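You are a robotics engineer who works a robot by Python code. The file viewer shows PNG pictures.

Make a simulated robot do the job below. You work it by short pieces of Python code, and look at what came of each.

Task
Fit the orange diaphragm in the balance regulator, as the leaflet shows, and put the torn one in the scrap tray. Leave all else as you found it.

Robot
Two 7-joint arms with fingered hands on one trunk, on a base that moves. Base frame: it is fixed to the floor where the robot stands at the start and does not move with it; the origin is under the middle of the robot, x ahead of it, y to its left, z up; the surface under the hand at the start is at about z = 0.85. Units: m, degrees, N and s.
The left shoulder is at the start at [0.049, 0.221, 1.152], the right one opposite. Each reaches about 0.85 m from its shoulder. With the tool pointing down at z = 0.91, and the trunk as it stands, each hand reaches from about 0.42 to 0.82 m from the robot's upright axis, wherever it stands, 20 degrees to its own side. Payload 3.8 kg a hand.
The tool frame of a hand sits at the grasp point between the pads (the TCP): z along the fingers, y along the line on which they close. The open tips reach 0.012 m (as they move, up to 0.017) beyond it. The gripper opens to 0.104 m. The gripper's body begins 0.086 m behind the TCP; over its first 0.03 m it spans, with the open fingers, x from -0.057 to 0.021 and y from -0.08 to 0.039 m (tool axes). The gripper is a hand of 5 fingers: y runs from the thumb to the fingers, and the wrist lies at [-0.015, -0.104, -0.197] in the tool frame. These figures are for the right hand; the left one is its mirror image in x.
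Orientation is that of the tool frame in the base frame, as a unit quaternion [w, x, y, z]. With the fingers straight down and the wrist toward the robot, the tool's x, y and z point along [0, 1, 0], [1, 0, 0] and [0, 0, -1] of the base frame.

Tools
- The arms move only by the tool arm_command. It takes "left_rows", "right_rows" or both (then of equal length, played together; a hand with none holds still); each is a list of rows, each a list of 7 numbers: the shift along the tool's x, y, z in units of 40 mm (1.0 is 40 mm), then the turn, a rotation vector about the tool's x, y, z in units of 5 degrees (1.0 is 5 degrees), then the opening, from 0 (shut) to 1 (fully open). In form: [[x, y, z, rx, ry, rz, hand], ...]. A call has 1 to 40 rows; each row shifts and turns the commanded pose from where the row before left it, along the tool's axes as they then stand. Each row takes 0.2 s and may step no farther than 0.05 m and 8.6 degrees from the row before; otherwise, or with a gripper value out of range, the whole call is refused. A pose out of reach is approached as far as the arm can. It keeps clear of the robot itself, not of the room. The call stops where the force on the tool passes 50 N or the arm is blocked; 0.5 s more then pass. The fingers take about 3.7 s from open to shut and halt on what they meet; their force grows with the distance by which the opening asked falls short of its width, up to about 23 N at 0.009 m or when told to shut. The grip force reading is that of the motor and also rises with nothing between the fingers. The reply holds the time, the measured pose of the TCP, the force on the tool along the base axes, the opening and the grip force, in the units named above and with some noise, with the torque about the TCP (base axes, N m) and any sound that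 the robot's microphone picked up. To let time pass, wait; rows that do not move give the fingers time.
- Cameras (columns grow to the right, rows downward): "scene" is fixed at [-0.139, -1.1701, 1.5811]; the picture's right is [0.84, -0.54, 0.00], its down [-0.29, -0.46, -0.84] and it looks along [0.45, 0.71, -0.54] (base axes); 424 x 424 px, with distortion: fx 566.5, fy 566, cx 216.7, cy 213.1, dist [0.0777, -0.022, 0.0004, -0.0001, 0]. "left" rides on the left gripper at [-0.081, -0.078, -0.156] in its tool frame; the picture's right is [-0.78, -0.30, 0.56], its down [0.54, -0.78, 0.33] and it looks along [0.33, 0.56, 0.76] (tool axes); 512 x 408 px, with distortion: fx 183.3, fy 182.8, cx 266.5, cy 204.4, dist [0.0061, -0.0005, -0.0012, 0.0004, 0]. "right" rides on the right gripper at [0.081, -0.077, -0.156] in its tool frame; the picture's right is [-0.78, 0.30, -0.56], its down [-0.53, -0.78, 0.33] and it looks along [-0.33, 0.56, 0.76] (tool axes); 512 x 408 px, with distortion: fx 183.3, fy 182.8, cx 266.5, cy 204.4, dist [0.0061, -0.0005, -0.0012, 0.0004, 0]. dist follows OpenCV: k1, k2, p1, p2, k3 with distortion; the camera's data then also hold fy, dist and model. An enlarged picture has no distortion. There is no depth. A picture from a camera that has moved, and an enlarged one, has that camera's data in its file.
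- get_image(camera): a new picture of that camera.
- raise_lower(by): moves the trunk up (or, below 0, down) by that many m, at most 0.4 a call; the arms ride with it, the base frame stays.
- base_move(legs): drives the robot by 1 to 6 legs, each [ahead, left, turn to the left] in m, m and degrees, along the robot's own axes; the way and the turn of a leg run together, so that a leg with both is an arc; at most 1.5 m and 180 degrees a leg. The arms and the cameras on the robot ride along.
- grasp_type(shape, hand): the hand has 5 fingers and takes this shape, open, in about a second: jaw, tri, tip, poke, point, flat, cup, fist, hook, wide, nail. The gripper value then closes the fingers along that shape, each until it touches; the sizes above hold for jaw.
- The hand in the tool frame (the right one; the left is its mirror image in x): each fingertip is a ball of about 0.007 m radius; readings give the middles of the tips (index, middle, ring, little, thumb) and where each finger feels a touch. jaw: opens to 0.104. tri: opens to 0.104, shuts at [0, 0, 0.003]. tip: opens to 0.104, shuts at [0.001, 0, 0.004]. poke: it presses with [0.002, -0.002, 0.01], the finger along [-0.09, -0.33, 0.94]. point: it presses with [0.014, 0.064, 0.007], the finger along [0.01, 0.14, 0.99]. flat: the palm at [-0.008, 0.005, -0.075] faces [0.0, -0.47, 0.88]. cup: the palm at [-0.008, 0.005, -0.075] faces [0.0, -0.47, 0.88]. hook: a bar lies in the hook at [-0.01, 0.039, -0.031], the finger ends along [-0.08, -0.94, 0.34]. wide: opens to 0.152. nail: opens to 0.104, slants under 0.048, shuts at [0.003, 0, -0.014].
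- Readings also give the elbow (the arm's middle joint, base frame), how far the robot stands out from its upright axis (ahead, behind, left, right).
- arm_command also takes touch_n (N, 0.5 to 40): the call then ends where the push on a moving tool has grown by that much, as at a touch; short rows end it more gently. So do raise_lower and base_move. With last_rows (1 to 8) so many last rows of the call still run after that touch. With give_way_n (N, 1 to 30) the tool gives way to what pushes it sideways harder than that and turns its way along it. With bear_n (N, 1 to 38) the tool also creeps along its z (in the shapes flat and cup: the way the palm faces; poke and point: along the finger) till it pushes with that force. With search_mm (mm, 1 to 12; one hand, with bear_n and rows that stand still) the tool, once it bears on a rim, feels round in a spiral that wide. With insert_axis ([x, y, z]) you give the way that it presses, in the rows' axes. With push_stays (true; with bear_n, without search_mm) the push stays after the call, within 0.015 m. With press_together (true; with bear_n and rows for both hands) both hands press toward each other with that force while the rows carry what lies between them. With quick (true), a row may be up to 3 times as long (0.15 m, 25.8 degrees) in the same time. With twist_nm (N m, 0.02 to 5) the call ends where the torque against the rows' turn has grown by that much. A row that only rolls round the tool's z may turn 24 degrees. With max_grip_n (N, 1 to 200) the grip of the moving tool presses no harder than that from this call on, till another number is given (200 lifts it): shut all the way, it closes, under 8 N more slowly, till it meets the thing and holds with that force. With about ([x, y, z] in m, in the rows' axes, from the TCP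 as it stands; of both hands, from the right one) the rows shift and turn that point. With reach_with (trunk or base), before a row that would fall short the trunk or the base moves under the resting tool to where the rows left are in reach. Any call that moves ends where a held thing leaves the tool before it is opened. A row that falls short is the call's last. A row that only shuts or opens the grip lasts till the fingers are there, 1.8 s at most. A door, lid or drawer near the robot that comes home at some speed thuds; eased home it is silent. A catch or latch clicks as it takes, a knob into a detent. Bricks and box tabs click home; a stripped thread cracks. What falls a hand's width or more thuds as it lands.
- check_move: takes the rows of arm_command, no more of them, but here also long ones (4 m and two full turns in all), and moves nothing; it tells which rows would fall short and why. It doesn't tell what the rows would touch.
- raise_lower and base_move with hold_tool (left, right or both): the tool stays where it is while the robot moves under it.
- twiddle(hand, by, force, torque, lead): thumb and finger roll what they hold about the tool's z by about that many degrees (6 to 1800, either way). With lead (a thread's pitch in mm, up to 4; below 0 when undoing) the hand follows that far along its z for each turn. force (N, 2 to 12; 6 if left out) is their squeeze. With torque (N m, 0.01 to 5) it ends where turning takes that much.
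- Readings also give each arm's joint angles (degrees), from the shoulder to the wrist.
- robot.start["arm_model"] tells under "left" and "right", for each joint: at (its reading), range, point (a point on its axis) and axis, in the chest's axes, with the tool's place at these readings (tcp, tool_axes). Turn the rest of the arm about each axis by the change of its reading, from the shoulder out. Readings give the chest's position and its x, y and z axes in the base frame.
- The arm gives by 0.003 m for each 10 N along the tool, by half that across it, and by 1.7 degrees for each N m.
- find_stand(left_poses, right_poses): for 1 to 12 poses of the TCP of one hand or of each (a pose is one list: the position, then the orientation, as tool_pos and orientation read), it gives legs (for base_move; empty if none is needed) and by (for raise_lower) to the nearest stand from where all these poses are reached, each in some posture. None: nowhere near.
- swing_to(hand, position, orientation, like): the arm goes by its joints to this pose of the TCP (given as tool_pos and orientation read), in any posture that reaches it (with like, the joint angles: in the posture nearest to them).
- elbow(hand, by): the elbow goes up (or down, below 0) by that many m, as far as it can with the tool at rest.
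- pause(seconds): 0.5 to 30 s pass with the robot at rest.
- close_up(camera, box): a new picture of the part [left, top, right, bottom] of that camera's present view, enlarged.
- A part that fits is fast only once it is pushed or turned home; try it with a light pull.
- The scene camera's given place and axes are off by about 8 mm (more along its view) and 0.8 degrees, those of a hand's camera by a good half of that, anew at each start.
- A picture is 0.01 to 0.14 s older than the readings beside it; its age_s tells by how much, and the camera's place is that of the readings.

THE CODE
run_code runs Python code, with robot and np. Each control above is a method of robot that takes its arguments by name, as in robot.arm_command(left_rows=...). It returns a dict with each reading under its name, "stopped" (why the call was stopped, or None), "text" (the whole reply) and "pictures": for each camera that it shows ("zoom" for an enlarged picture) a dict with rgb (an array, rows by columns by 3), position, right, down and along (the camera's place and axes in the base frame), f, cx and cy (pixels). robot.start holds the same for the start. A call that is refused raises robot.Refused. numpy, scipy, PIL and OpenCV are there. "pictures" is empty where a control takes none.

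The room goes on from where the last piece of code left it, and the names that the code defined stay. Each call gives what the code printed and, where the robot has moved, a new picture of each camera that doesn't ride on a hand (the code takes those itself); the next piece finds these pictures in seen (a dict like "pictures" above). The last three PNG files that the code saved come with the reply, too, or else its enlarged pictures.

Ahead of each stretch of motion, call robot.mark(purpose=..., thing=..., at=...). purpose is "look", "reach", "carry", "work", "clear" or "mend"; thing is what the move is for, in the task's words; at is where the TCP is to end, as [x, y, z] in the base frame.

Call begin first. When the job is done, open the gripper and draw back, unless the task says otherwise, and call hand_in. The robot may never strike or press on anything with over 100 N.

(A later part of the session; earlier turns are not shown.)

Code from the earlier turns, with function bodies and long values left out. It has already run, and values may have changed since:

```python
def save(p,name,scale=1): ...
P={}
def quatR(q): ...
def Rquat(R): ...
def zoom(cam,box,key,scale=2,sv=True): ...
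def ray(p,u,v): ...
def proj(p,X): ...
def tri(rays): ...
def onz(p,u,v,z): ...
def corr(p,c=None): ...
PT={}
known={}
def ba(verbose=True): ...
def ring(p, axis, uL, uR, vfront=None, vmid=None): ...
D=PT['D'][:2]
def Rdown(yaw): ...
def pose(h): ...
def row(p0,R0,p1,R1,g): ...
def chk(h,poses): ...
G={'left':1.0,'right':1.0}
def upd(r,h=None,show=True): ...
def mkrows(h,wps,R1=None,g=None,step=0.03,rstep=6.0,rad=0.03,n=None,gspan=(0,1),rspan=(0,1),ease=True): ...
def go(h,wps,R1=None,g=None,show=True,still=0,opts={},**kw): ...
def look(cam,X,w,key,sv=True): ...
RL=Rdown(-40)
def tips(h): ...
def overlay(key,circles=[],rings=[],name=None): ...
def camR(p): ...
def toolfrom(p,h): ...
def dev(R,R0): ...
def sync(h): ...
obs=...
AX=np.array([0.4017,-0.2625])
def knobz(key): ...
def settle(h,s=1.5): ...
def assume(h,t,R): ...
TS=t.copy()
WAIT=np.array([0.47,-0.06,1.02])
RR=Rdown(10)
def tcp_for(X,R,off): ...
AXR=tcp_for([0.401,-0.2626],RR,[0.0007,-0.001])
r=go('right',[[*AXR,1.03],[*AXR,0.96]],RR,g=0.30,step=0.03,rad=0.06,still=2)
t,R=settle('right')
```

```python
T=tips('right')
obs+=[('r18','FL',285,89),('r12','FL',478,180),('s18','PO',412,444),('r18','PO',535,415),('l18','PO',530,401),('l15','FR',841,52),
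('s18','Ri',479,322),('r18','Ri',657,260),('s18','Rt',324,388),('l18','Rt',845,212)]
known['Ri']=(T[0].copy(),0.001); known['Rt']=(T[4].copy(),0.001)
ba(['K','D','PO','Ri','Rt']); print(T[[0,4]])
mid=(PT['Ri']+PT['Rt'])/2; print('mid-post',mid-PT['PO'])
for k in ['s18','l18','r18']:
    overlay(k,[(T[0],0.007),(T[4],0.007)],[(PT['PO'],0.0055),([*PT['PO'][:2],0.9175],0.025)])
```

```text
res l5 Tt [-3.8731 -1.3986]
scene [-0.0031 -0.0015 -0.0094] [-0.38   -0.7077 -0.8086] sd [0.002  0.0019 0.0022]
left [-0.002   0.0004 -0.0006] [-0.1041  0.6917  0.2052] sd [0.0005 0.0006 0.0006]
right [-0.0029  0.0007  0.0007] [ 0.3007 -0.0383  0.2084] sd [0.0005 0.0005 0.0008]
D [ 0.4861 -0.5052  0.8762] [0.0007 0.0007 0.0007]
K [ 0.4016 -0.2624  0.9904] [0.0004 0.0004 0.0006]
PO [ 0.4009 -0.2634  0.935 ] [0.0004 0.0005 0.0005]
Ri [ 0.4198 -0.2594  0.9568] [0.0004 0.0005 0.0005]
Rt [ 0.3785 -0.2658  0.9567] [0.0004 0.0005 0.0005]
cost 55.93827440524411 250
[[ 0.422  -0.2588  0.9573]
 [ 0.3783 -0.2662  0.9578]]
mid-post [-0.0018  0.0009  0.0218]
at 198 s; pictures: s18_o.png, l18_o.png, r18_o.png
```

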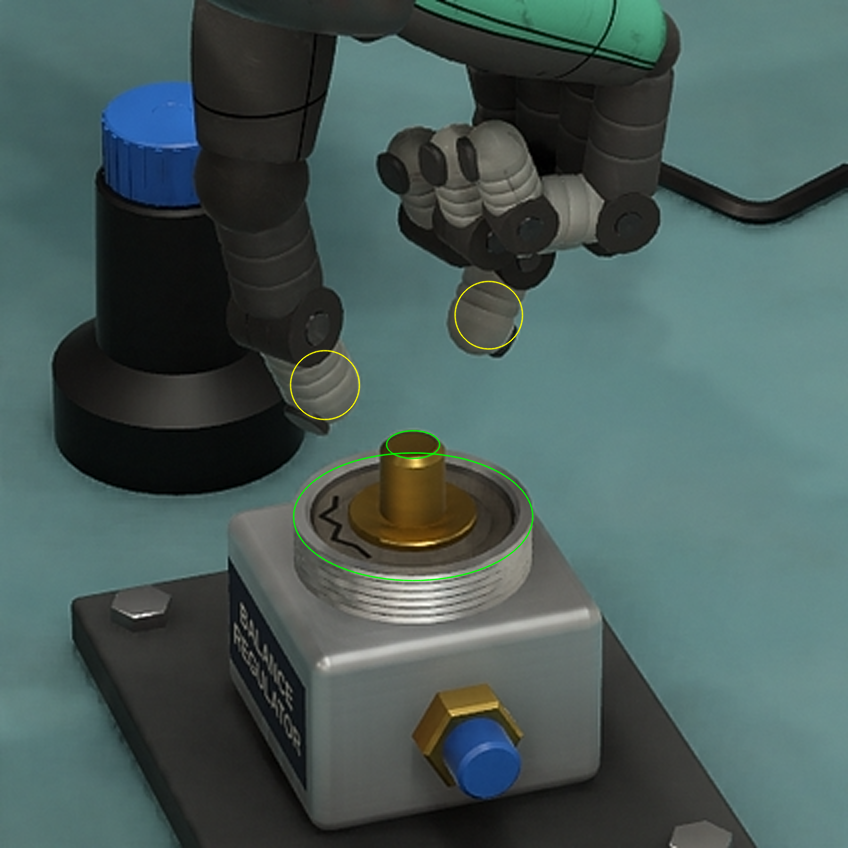

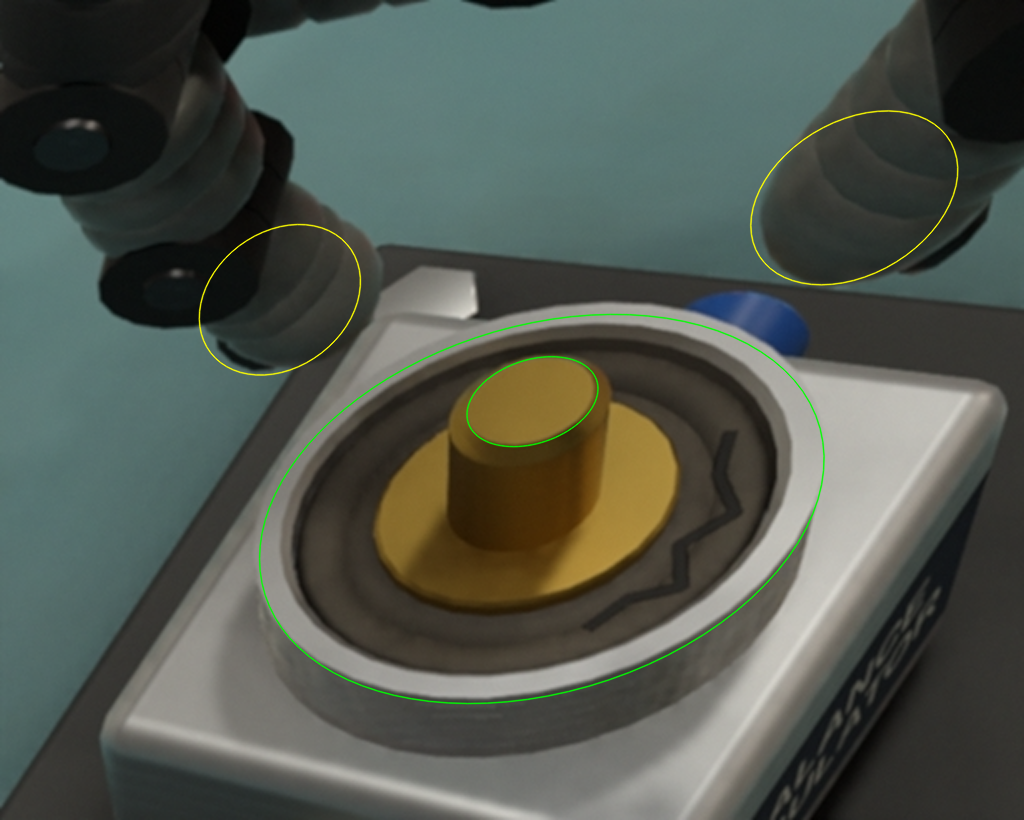

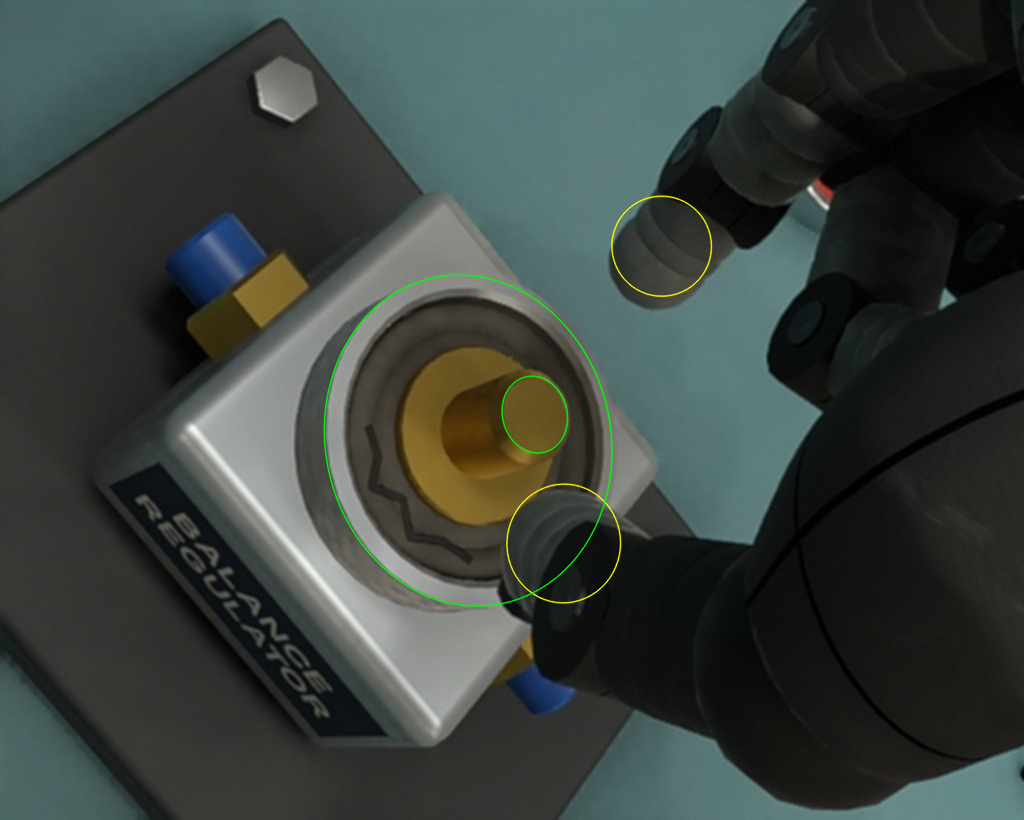

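```python
AXR=np.array([0.402,-0.2636])
r=go('right',[[*AXR,0.945],[*AXR,0.932]],RR,g=0.24,step=0.008,still=2,opts=dict(touch_n=3))
t,R=settle('right'); print(t,dev(R,RR))
zoom('scene',[176,165,247,236],'s19',sv=False); look('right',[*AX,0.93],110,'r19',sv=False); look('left',[*AX,0.935],85,'l19',sv=False)
if r['stopped'] is None and np.linalg.norm(t-[*AXR,0.932])<0.0015:
    r=upd(robot.arm_command(right_rows=[[0,0,0,0,0,0,0.0]]*2,max_grip_n=7),'right'); G['right']=0.0
    t,R=settle('right'); print(t,dev(R,RR)); TD=t.copy(); RD=R.copy()
zoom('scene',[176,165,247,236],'s20'); look('right',[*AX,0.93],110,'r20'); look('left',[*AX,0.935],85,'l20');
```

```text
time: 200.3
right_tool_pos: [0.4032, -0.2655, 0.9309]
right_orientation: [0.001, 0.642, 0.767, 0.0]
right_contact_force: [-0.2, -0.3, 1.2]
right_mean force: [-0.09, -0.34, 0.08]
right_torque: [-0.03, 0.03, 0.02]
right_grip_width: 0.0256
right_grasp_force: 0.1
right_shape: tip
right_fingertips: [[0.0001, 0.0185, 0.0039], [-0.0095, -0.0042, -0.0473], [-0.0246, -0.0067, -0.0556], [-0.036, -0.0077, -0.0621], [-0.0001, -0.0202, 0.0031]]
right_touch: [-, -, -, -, [0.0034, -0.0227, 0.0126]]
right_joint angles: [-4.0, 63.9, 13.4, 140.9, 54.2, -77.8, 30.8]
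right_elbow: [0.0504, -0.4869, 1.0246]
right joints allow a turn about the tool's z of: [50.0, -210.0]
robot x, y, heading: [-0.0012, -0.0007, 0.1]
chest position: [0.0103, -0.0004, 1.1549]
[ 0.4026 -0.2667  0.9313] [ 0.0622  0.0215 -0.0133]
at 200 s; pictures: scene, s20.png, r20.png, l20.png
```

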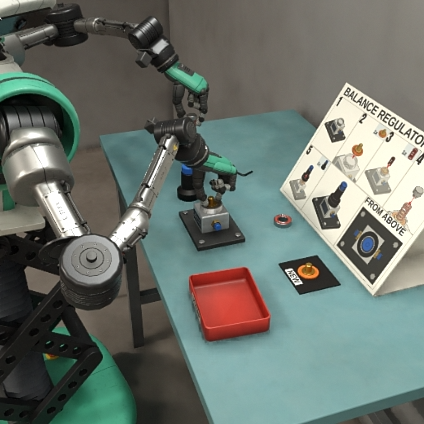

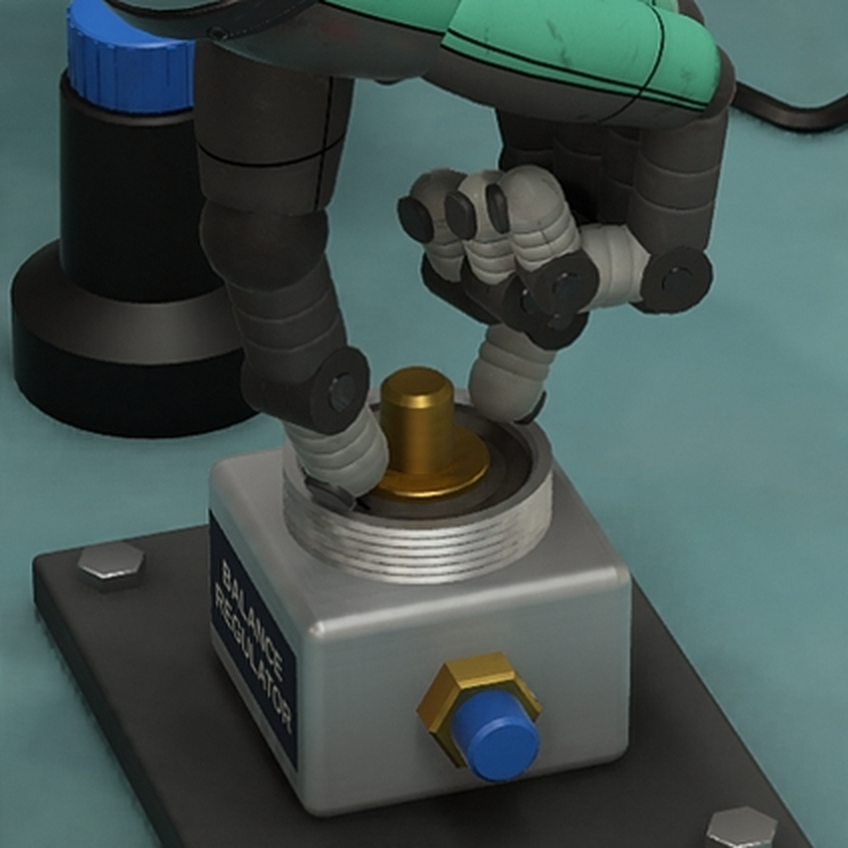

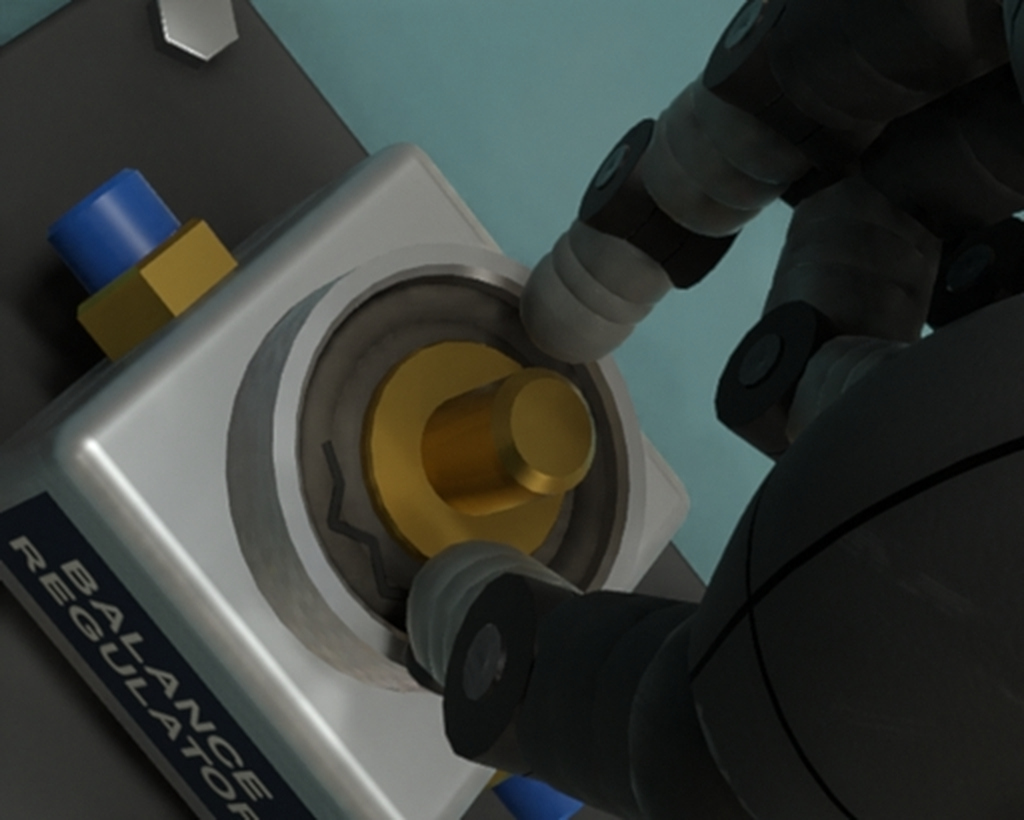

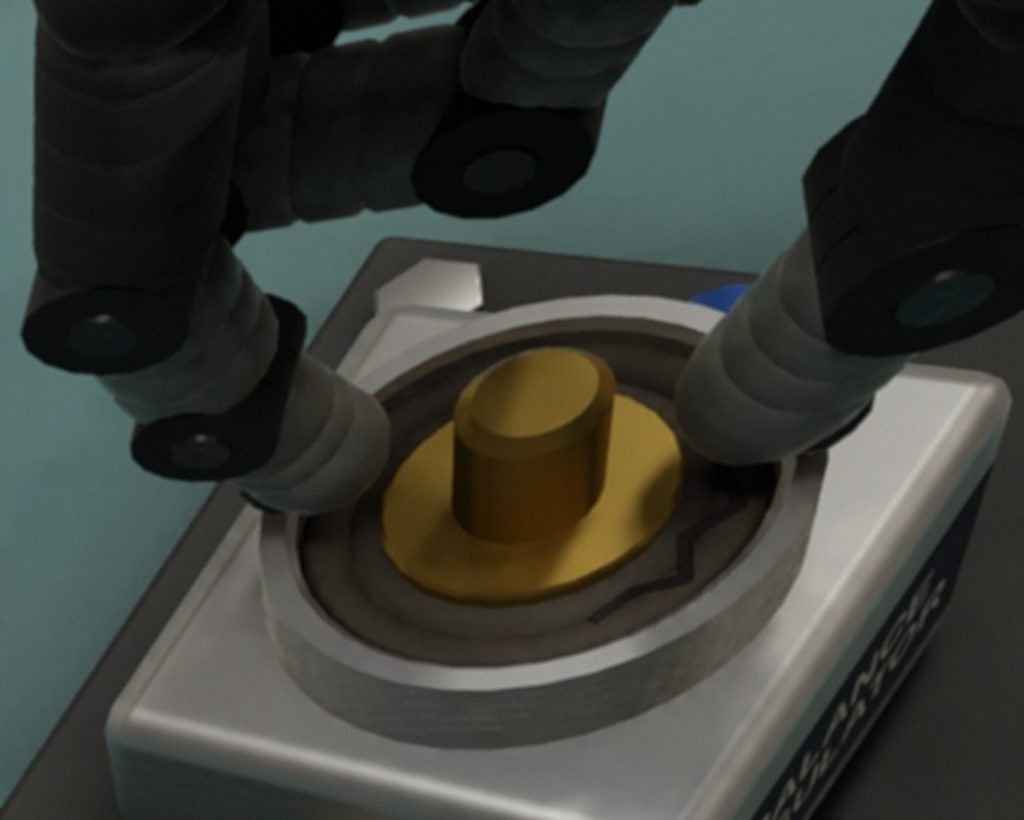

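```python
def intool(key,u,v,z):
    h=P[key]['cam']; t,R=toolfrom(P[key],h); X=onz(corr(P[key]),u,v,z); return X,R.T@(X-t)
print(intool('r20',553,427,0.935), intool('r18',535,415,0.935))
print(tri([ray(corr(P['s20']),505,386),ray(corr(P['r20']),577,305)]), tri([ray(corr(P['s20']),349,460),ray(corr(P['l20']),756,394)]))
print(tri([ray(corr(P['s20']),417,381),ray(corr(P['r20']),553,427),ray(corr(P['l20']),535,394)]))
```

```text
(array([ 0.4004, -0.2655,  0.935 ]), array([ 0.0016, -0.002 , -0.0037])) (array([ 0.4008, -0.2636,  0.935 ]), array([-0.0015,  0.0001,  0.0259]))
(array([ 0.4194, -0.2641,  0.9282]), [0.0002, 0.0002]) (array([ 0.3832, -0.2691,  0.9267]), [0.0002, 0.0002])
(array([ 0.4006, -0.2644,  0.9352]), [0.0004, 0.0011, 0.001])
at 200 s; pictures: none, as the robot has not moved
```

```python
def nudge(h,d,g=None,n=1,extra=[],show=True,**opts):
    g=G[h] if g is None else g
    rows=[[d[0]/0.04/n,d[1]/0.04/n,d[2]/0.04/n,0,0,0,g]]*n+extra
    r=robot.arm_command(**{h+'_rows':rows},**opts); G[h]=rows[-1][6]; return upd(r,h,show)
r=nudge('right',[0.0013,-0.0005,-0.0015],g=0.21,extra=[[0,0,0,0,0,0,0.0]]*2,max_grip_n=7)
t,R=settle('right'); print(t,dev(R,RR)); TD=t.copy(); RD=R.copy()
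zoom('scene',[176,165,247,236],'s21'); zoom('right',[205,185,315,273],'r21'); look('left',[*AX,0.935],85,'l21');
```

```text
time: 202.4
right_tool_pos: [0.4029, -0.2634, 0.9315]
right_orientation: [0.001, 0.642, 0.767, 0.0]
right_contact_force: [-0.5, -0.4, 0.3]
right_mean force: [-0.32, 0.18, -0.08]
right_torque: [-0.01, -0.01, 0.0]
right_grip_width: 0.0143
right_grasp_force: 6.9
right_shape: tip
right_fingertips: [[0.0013, 0.0118, 0.0024], [-0.0075, -0.0032, -0.0552], [-0.0237, -0.0068, -0.0621], [-0.0363, -0.0062, -0.0684], [0.0003, -0.0114, 0.002]]
right_touch: [[0.0008, 0.0079, 0.0033], -, -, -, [0.001, -0.006, 0.0017]]
right_joint angles: [-3.5, 64.1, 13.0, 141.2, 54.2, -78.0, 31.3]
right_elbow: [0.0537, -0.4868, 1.0251]
right joints allow a turn about the tool's z of: [50.0, -220.0]
robot x, y, heading: [-0.0012, -0.0007, 0.1]
chest position: [0.0102, -0.0004, 1.1549]
[ 0.4016 -0.2642  0.932 ] [-0.0012 -0.0176  0.0786]
at 202 s; pictures: scene, s21.png, r21.png, l21.png
```

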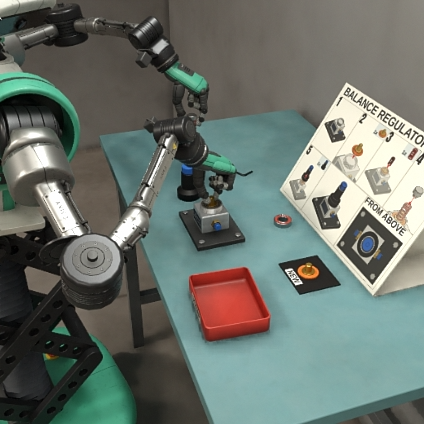

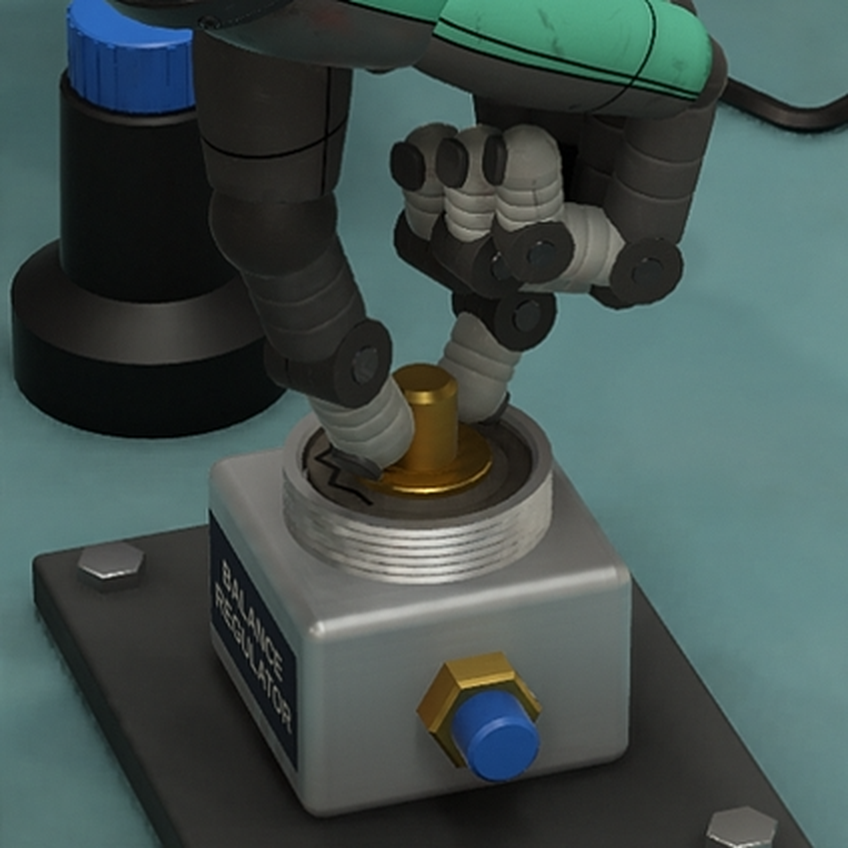

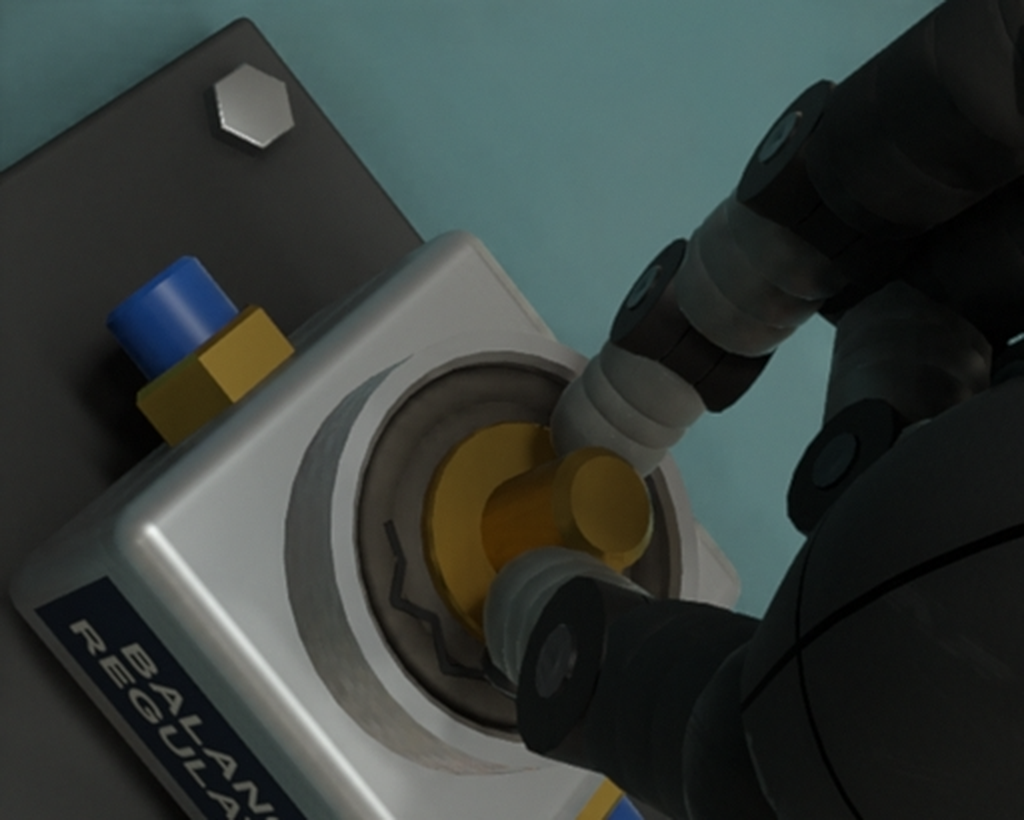

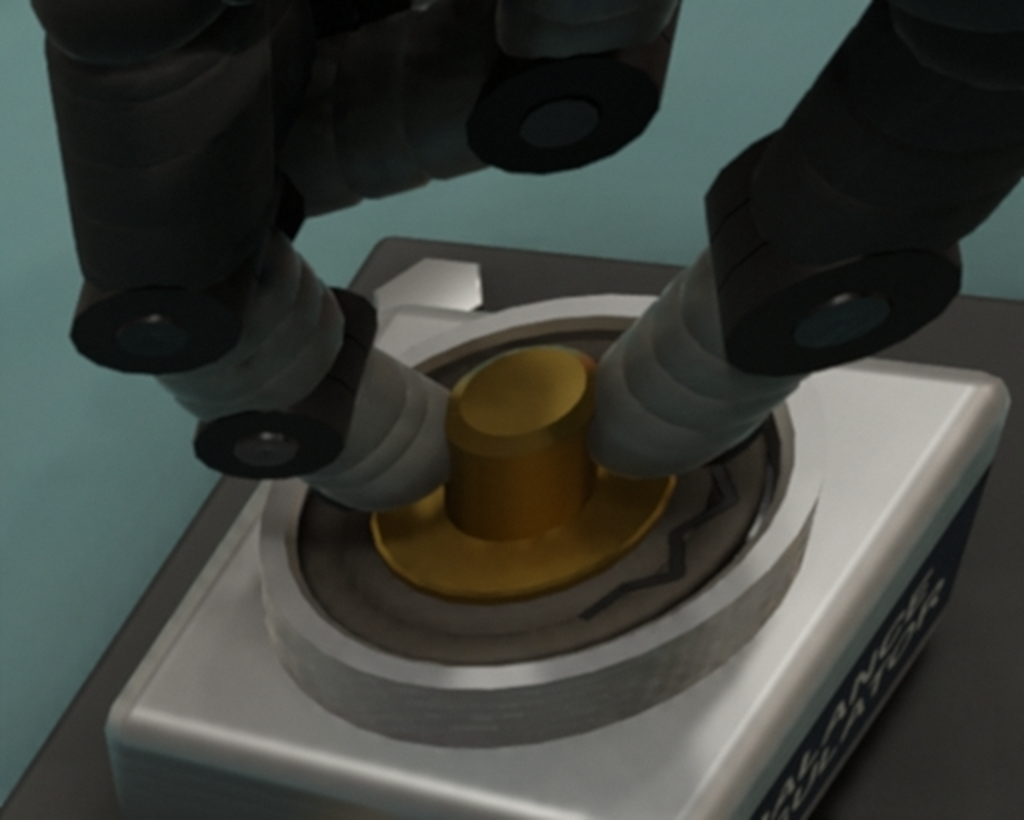

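```python
TR=np.array([0.30,-0.507])
robot.mark(purpose='carry',thing='torn diaphragm',at=[0.30,-0.507,0.873])
rows=mkrows('right',[[*TD[:2],0.947]],RR,g=0.0,step=0.005,ease=False)
assume('right',[*TD[:2],0.947],RR)
rows+=mkrows('right',[[*TD[:2],0.975],[0.37,-0.40,0.97],[*TR,0.95],[*TR,0.886]],RR,g=0.0,step=0.025,rad=0.05)
c=robot.check_move(right_rows=rows); print(c['text'])
if 'every row' in c['text']:
    r=upd(robot.arm_command(right_rows=rows),'right')
    t,R=settle('right'); print(t,dev(R,RR))
    zoom('scene',[176,165,247,236],'s22'); zoom('right',[170,150,370,310],'r22'); look('left',[*AX,0.92],85,'l22');
```

```text
every row is in reach
right fingertips at the last pose, as now bent (base frame): [[0.313, -0.503, 0.884], [0.298, -0.515, 0.942], [0.298, -0.531, 0.95], [0.3, -0.543, 0.955], [0.289, -0.508, 0.885]]
time: 206.8
right_tool_pos: [0.3004, -0.5068, 0.8868]
right_orientation: [0.0, 0.642, 0.767, -0.001]
right_contact_force: [-0.4, 0.0, -0.6]
right_torque: [0.0, -0.03, 0.01]
right_grip_width: 0.0142
right_grasp_force: 7.0
right_shape: tip
right_fingertips: [[0.0013, 0.0128, 0.003], [-0.0073, -0.003, -0.0578], [-0.0248, -0.004, -0.0655], [-0.0369, -0.0042, -0.0691], [0.0003, -0.0114, 0.002]]
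right_touch: [[0.0012, 0.0082, 0.0031], -, -, -, [0.001, -0.0063, 0.0012]]
right_joint angles: [-22.1, 30.9, 59.9, 121.1, 69.5, -88.4, -30.2]
right_elbow: [-0.0558, -0.3952, 0.9388]
right joints allow a turn about the tool's z of: [90.0, -170.0]
robot x, y, heading: [-0.0012, -0.0007, 0.1]
chest position: [0.0102, -0.0004, 1.1549]
[ 0.3    -0.5056  0.886 ] [0.1811 0.0837 0.0065]
at 207 s; pictures: scene, s22.png, r22.png, l22.png
```

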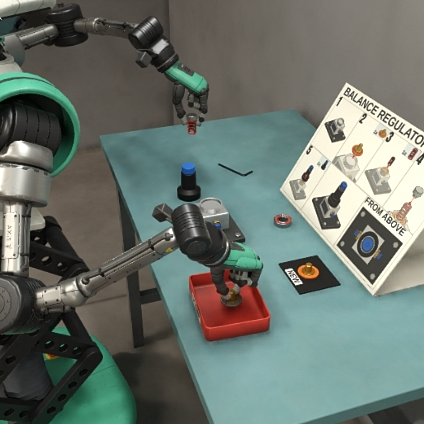

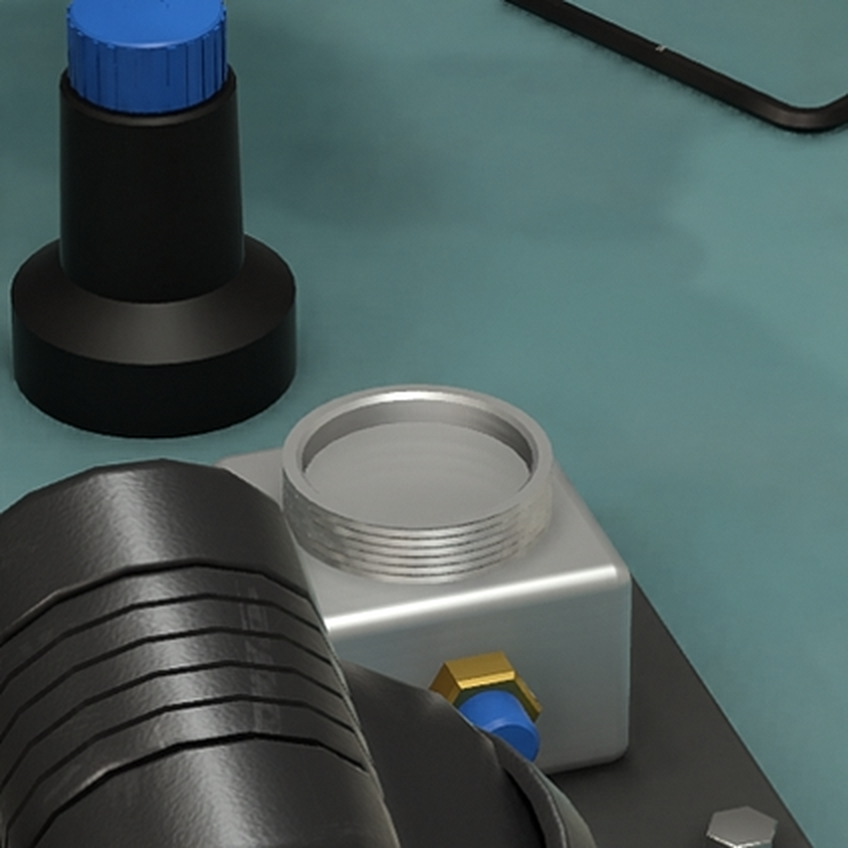

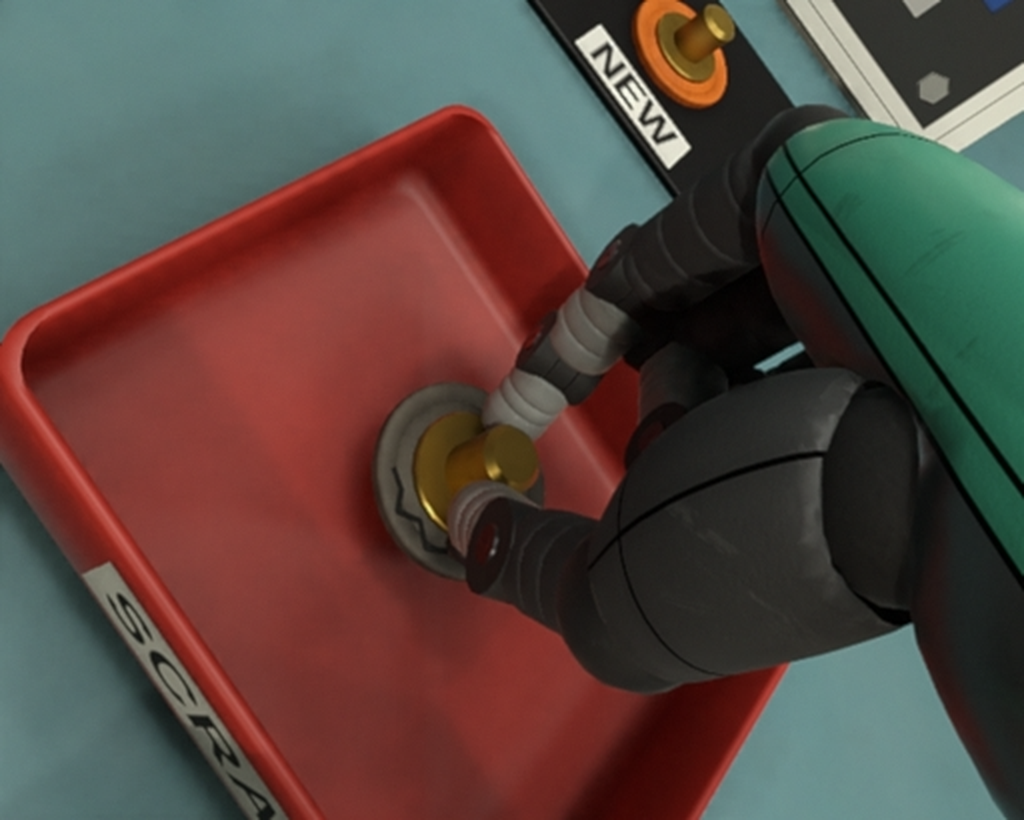

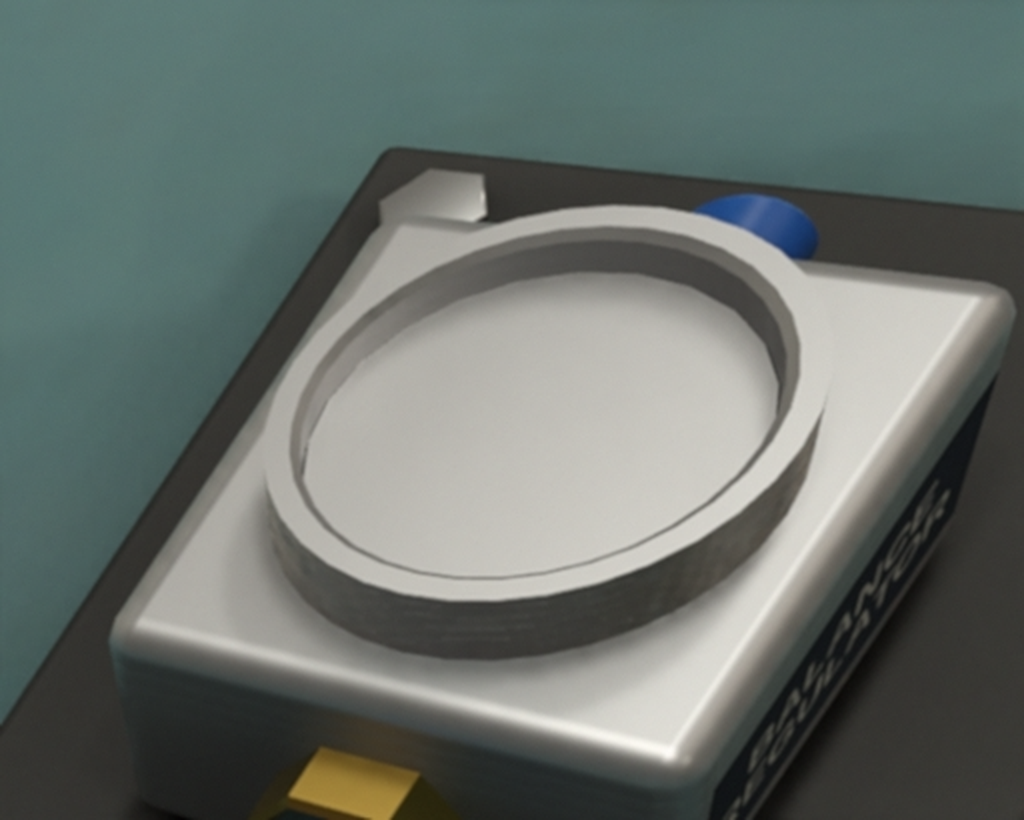

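```python
HOLD=intool('r21',612,505,0.935)[1]; print('hold',HOLD, onz(corr(P['r22']),719,23,PT['D'][2]))
assume('right',[*TR,0.886],RR)
r=go('right',[[*TR,0.869]],RR,g=0.0,step=0.0025,ease=False,opts=dict(touch_n=2),show=False); print(r['stopped'],r['right_tool_pos'],r['right_contact_force'])
if r['stopped']:
    robot.mark(purpose='clear',thing='torn diaphragm',at=[0.30,-0.507,0.92])
    r=nudge('right',[0,0,0],g=0.27,show=False); print(r['right_grip_width'])
    t,R=sync('right')
    DT=tcp_for(PT['D'],RR,HOLD)
    robot.mark(purpose='reach',thing='orange diaphragm',at=[float(DT[0]),float(DT[1]),0.8735])
    r=go('right',[[*t[:2],0.94],[*DT,0.94],[*DT,0.897]],RR,g=0.27,step=0.025,rad=0.035,still=2)
    t,R=settle('right'); print(t,dev(R,RR))
    look('scene',PT['D'],80,'s23'); zoom('right',[205,185,315,273],'r23'); zoom('scene',[180,255,280,355],'s23b')
```

```text
hold [-0.0002 -0.0009 -0.003 ] [ 0.4811 -0.5041  0.8762]
stopped in row 7 (right hand): the force on the tool changed by as much as was asked; the commanded pose now lies on the row's line, as far along as the tool got [0.3013, -0.5075, 0.873] [1.2, 1.2, 0.2]
0.0249
time: 213.6
right_tool_pos: [0.4853, -0.5044, 0.8964]
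right_orientation: [0.0, 0.642, 0.767, -0.001]
right_contact_force: [0.0, 0.6, 0.6]
right_mean force: [-0.08, 0.09, -0.07]
right_torque: [-0.03, -0.01, 0.01]
right_grip_width: 0.0241
right_grasp_force: 0.0
right_shape: tip
right_fingertips: [[0.0, 0.0212, 0.004], [-0.0076, -0.0038, -0.0474], [-0.0253, -0.0071, -0.0564], [-0.0362, -0.0086, -0.0618], [-0.0003, -0.0214, 0.0031]]
right_joint angles: [5.0, 61.0, 19.4, 94.6, 70.9, -70.5, -15.8]
right_elbow: [0.068, -0.481, 1.0151]
right joints allow a turn about the tool's z of: [200.0, -90.0]
robot x, y, heading: [-0.0012, -0.0007, 0.1]
chest position: [0.0105, -0.0004, 1.1548]
[ 0.486  -0.5051  0.8981] [-0.0014  0.0618  0.023 ]
at 214 s; pictures: scene, s23.png, r23.png, s23b.png
```

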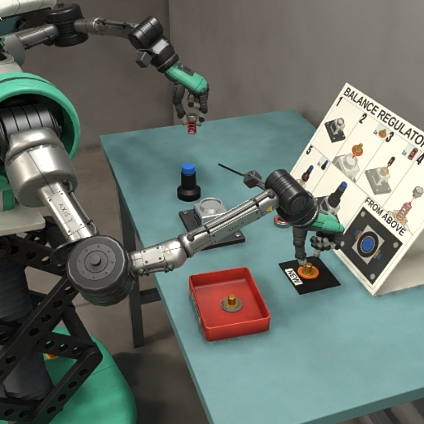

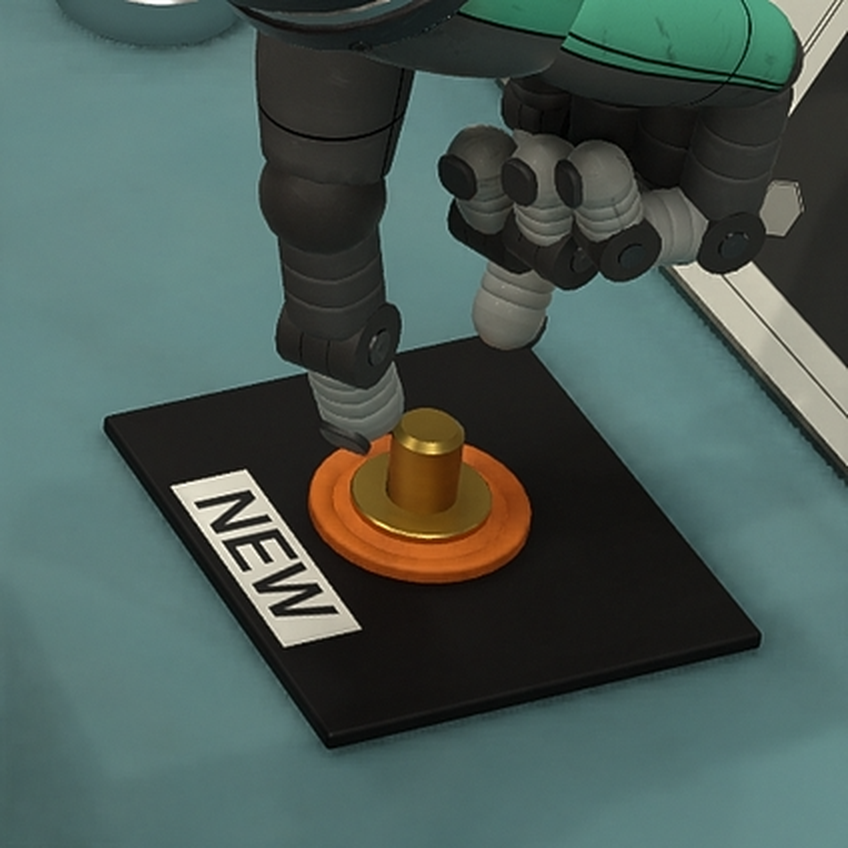

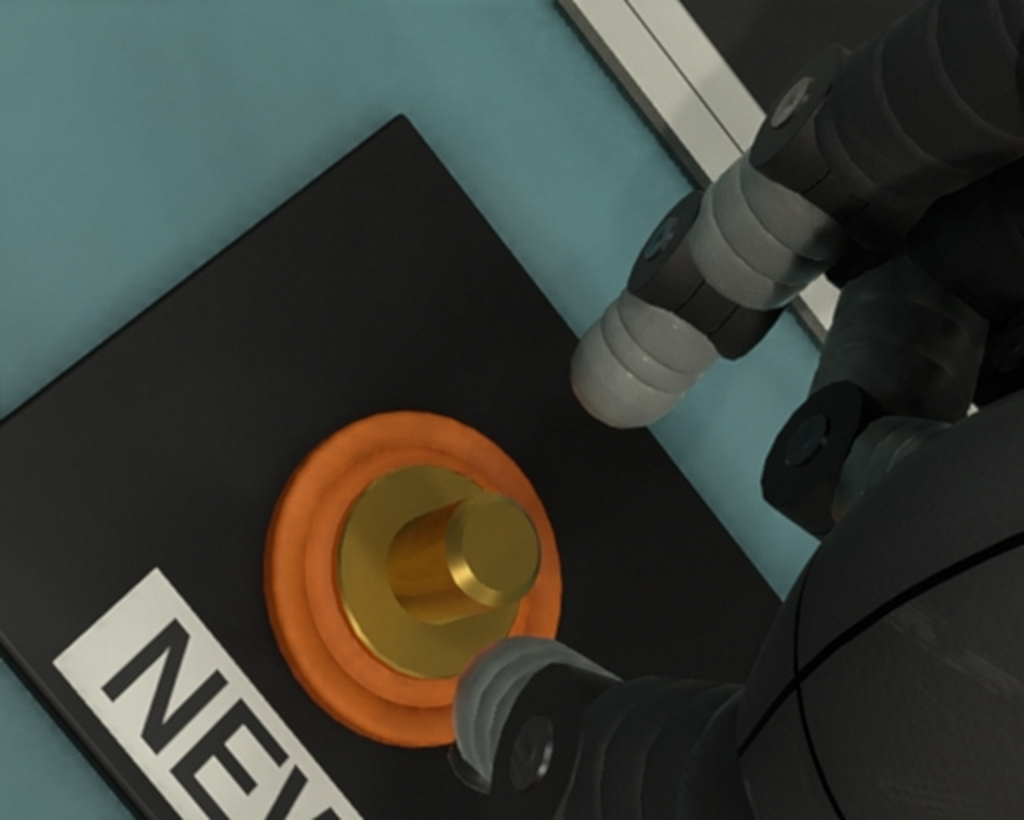

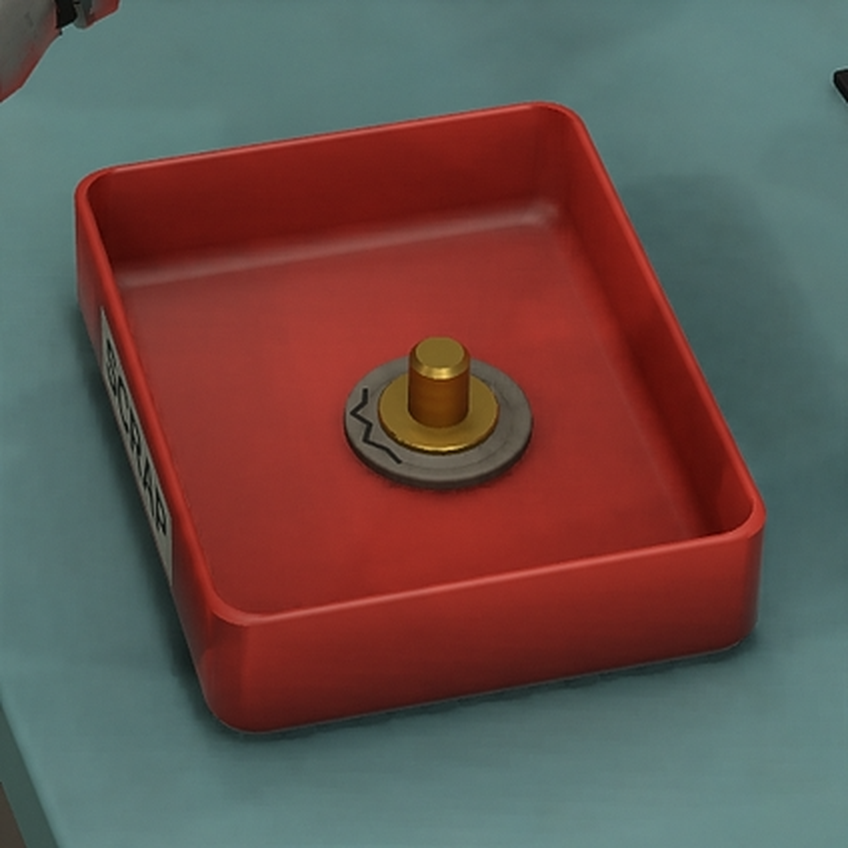

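```python
print(intool('r23',500,546,PT['D'][2]))
X,e=tri([ray(corr(P['s23']),429,426),ray(corr(P['r23']),500,546)]); print(X,e,R.T@(X-t))
X2,e=tri([ray(corr(P['s23']),507,313),ray(corr(P['r23']),627,371)]); print(X2,e,R.T@(X2-t))
for k,a,b in [('18',(479,322),(657,260)),('20',(505,386),(577,305))]:
    tt,RRk=toolfrom(P['r'+k],'right'); X2,e=tri([ray(corr(P['s'+k]),*a),ray(corr(P['r'+k]),*b)]); print(k,RRk.T@(X2-tt))
```

```text
(array([ 0.4858, -0.5063,  0.8762]), array([-0.0011, -0.0005,  0.022 ]))
[ 0.4854 -0.506   0.877 ] [0.0001, 0.0001] [-0.0008 -0.0008  0.0211]
[ 0.5052 -0.5025  0.8938] [0.0002, 0.0002] [-0.0008  0.0193  0.0043]
18 [-0.0006  0.0194  0.004 ]
20 [-0.0003  0.017   0.0031]
at 214 s; pictures: none, as the robot has not moved
```

```python
r=go('right',[t+R@[-0.0006,0.0003,0.0245]],RR,g=0.24,step=0.008,still=2,opts=dict(touch_n=3))
t,R=settle('right'); print(t,dev(R,RR))
look('scene',PT['D'],80,'s24'); zoom('right',[205,185,315,273],'r24');
```

```text
time: 215.4
right_tool_pos: [0.4874, -0.5058, 0.8729]
right_orientation: [0.001, 0.642, 0.767, 0.0]
right_contact_force: [0.3, -0.2, 0.1]
right_mean force: [0.2, 0.51, 0.12]
right_torque: [0.04, 0.01, 0.02]
right_grip_width: 0.0227
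right_grasp_force: 0.2
right_shape: tip
right_fingertips: [[0.0, 0.0212, 0.004], [-0.0076, -0.0038, -0.0474], [-0.0253, -0.0071, -0.0564], [-0.0362, -0.0086, -0.0618], [0.0007, -0.0204, 0.0029]]
right_joint angles: [4.7, 59.3, 17.6, 93.2, 69.7, -67.9, -17.2]
right_elbow: [0.0708, -0.4774, 1.0079]
right joints allow a turn about the tool's z of: [110.0, -100.0]
robot x, y, heading: [-0.0012, -0.0007, 0.1]
chest position: [0.0104, -0.0004, 1.1548]
[ 0.4882 -0.5057  0.8739] [-0.0134 -0.0047  0.0557]
at 215 s; pictures: scene, s24.png, r24.png
```

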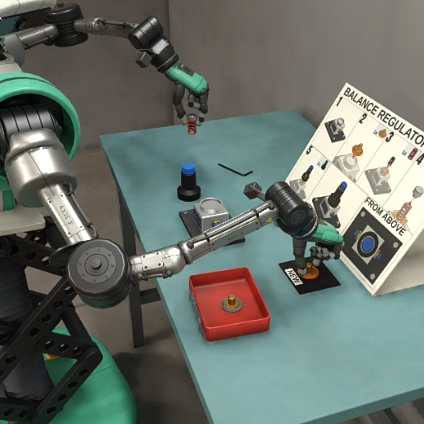

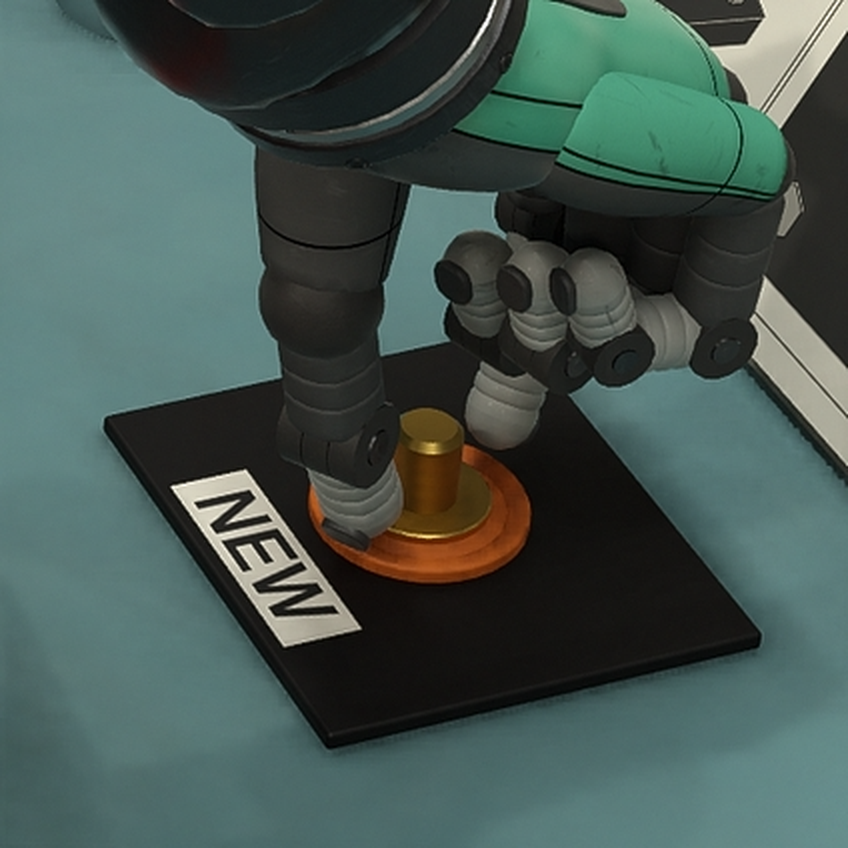

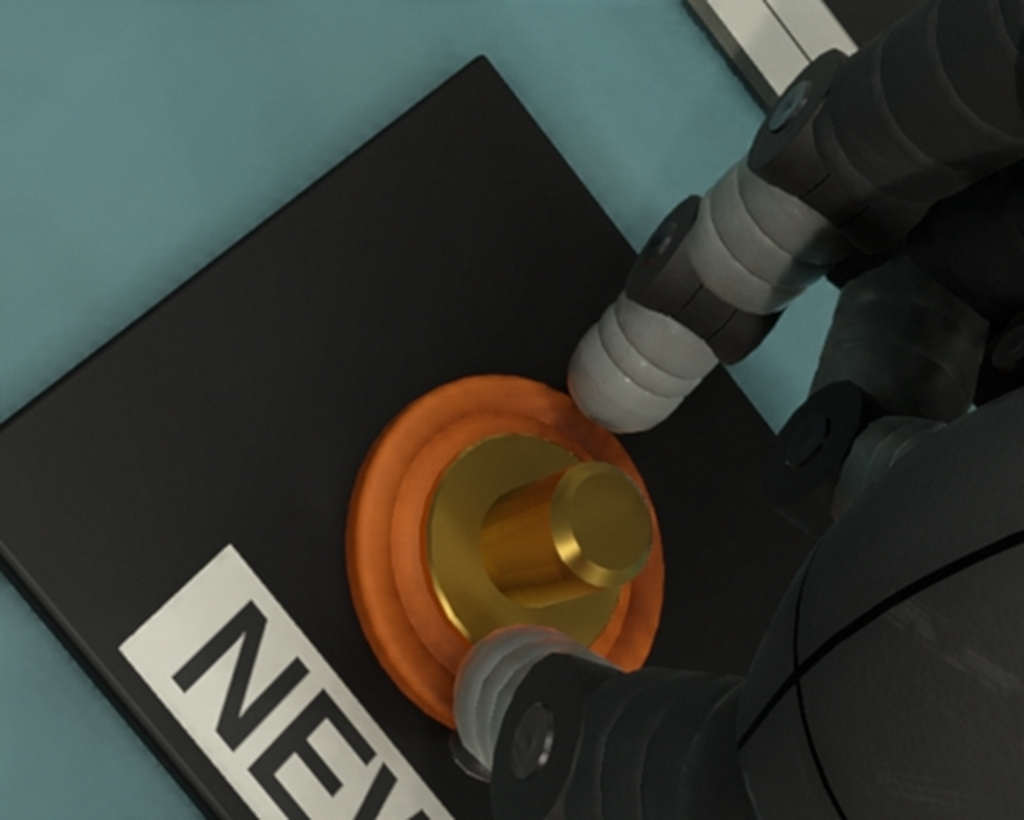

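```python
print(intool('r24',612,519,0.8768))
r=nudge('right',[-0.0003,-0.0008,0],g=0.20,extra=[[0,0,0,0,0,0,0.0]]*2,max_grip_n=8)
t,R=settle('right'); print(t,dev(R,RR))
zoom('right',[205,185,315,273],'r25',sv=False)
if 0.011<r['right_grip_width']<0.016 and r['right_grasp_force']>5:
    SEAT=np.array([0.4012,-0.2636])
    robot.mark(purpose='carry',thing='orange diaphragm',at=[float(SEAT[0]),float(SEAT[1]),0.932])
    r=go('right',[[*t[:2],0.93],[0.45,-0.40,0.975],[*SEAT,0.975],[*SEAT,0.946]],RR,g=0.0,step=0.022,rad=0.04,still=3)
    t,R=settle('right'); print(t,dev(R,RR))
    zoom('scene',[176,165,247,236],'s26'); zoom('right',[205,185,315,273],'r26'); look('left',[*AX,0.925],85,'l26');
```

```text
(array([ 0.486 , -0.5069,  0.8768]), array([-0.0007, -0.0023, -0.0029]))
time: 217.3
right_tool_pos: [0.4855, -0.5047, 0.8721]
right_orientation: [0.001, 0.642, 0.767, 0.0]
right_contact_force: [0.3, 0.6, -0.7]
right_mean force: [0.0, 0.02, -0.16]
right_torque: [0.01, 0.0, 0.01]
right_grip_width: 0.0097
right_grasp_force: 7.2
right_shape: tip
right_fingertips: [[0.0012, 0.0098, 0.004], [-0.0079, -0.0041, -0.0538], [-0.0245, -0.0071, -0.0633], [-0.0348, -0.0075, -0.0684], [0.0002, -0.0132, 0.0028]]
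right_touch: [[0.0013, 0.0055, 0.0041], -, -, -, [0.0002, -0.0079, 0.0037]]
right_joint angles: [4.1, 59.2, 18.2, 93.5, 69.7, -68.0, -17.2]
right_elbow: [0.065, -0.4796, 1.007]
right joints allow a turn about the tool's z of: [110.0, -100.0]
robot x, y, heading: [-0.0012, -0.0007, 0.1]
chest position: [0.0104, -0.0005, 1.1548]
[ 0.4854 -0.506   0.8727] [0.0979 0.0102 0.0847]
at 217 s; pictures: scene, 210_zoom.png
```

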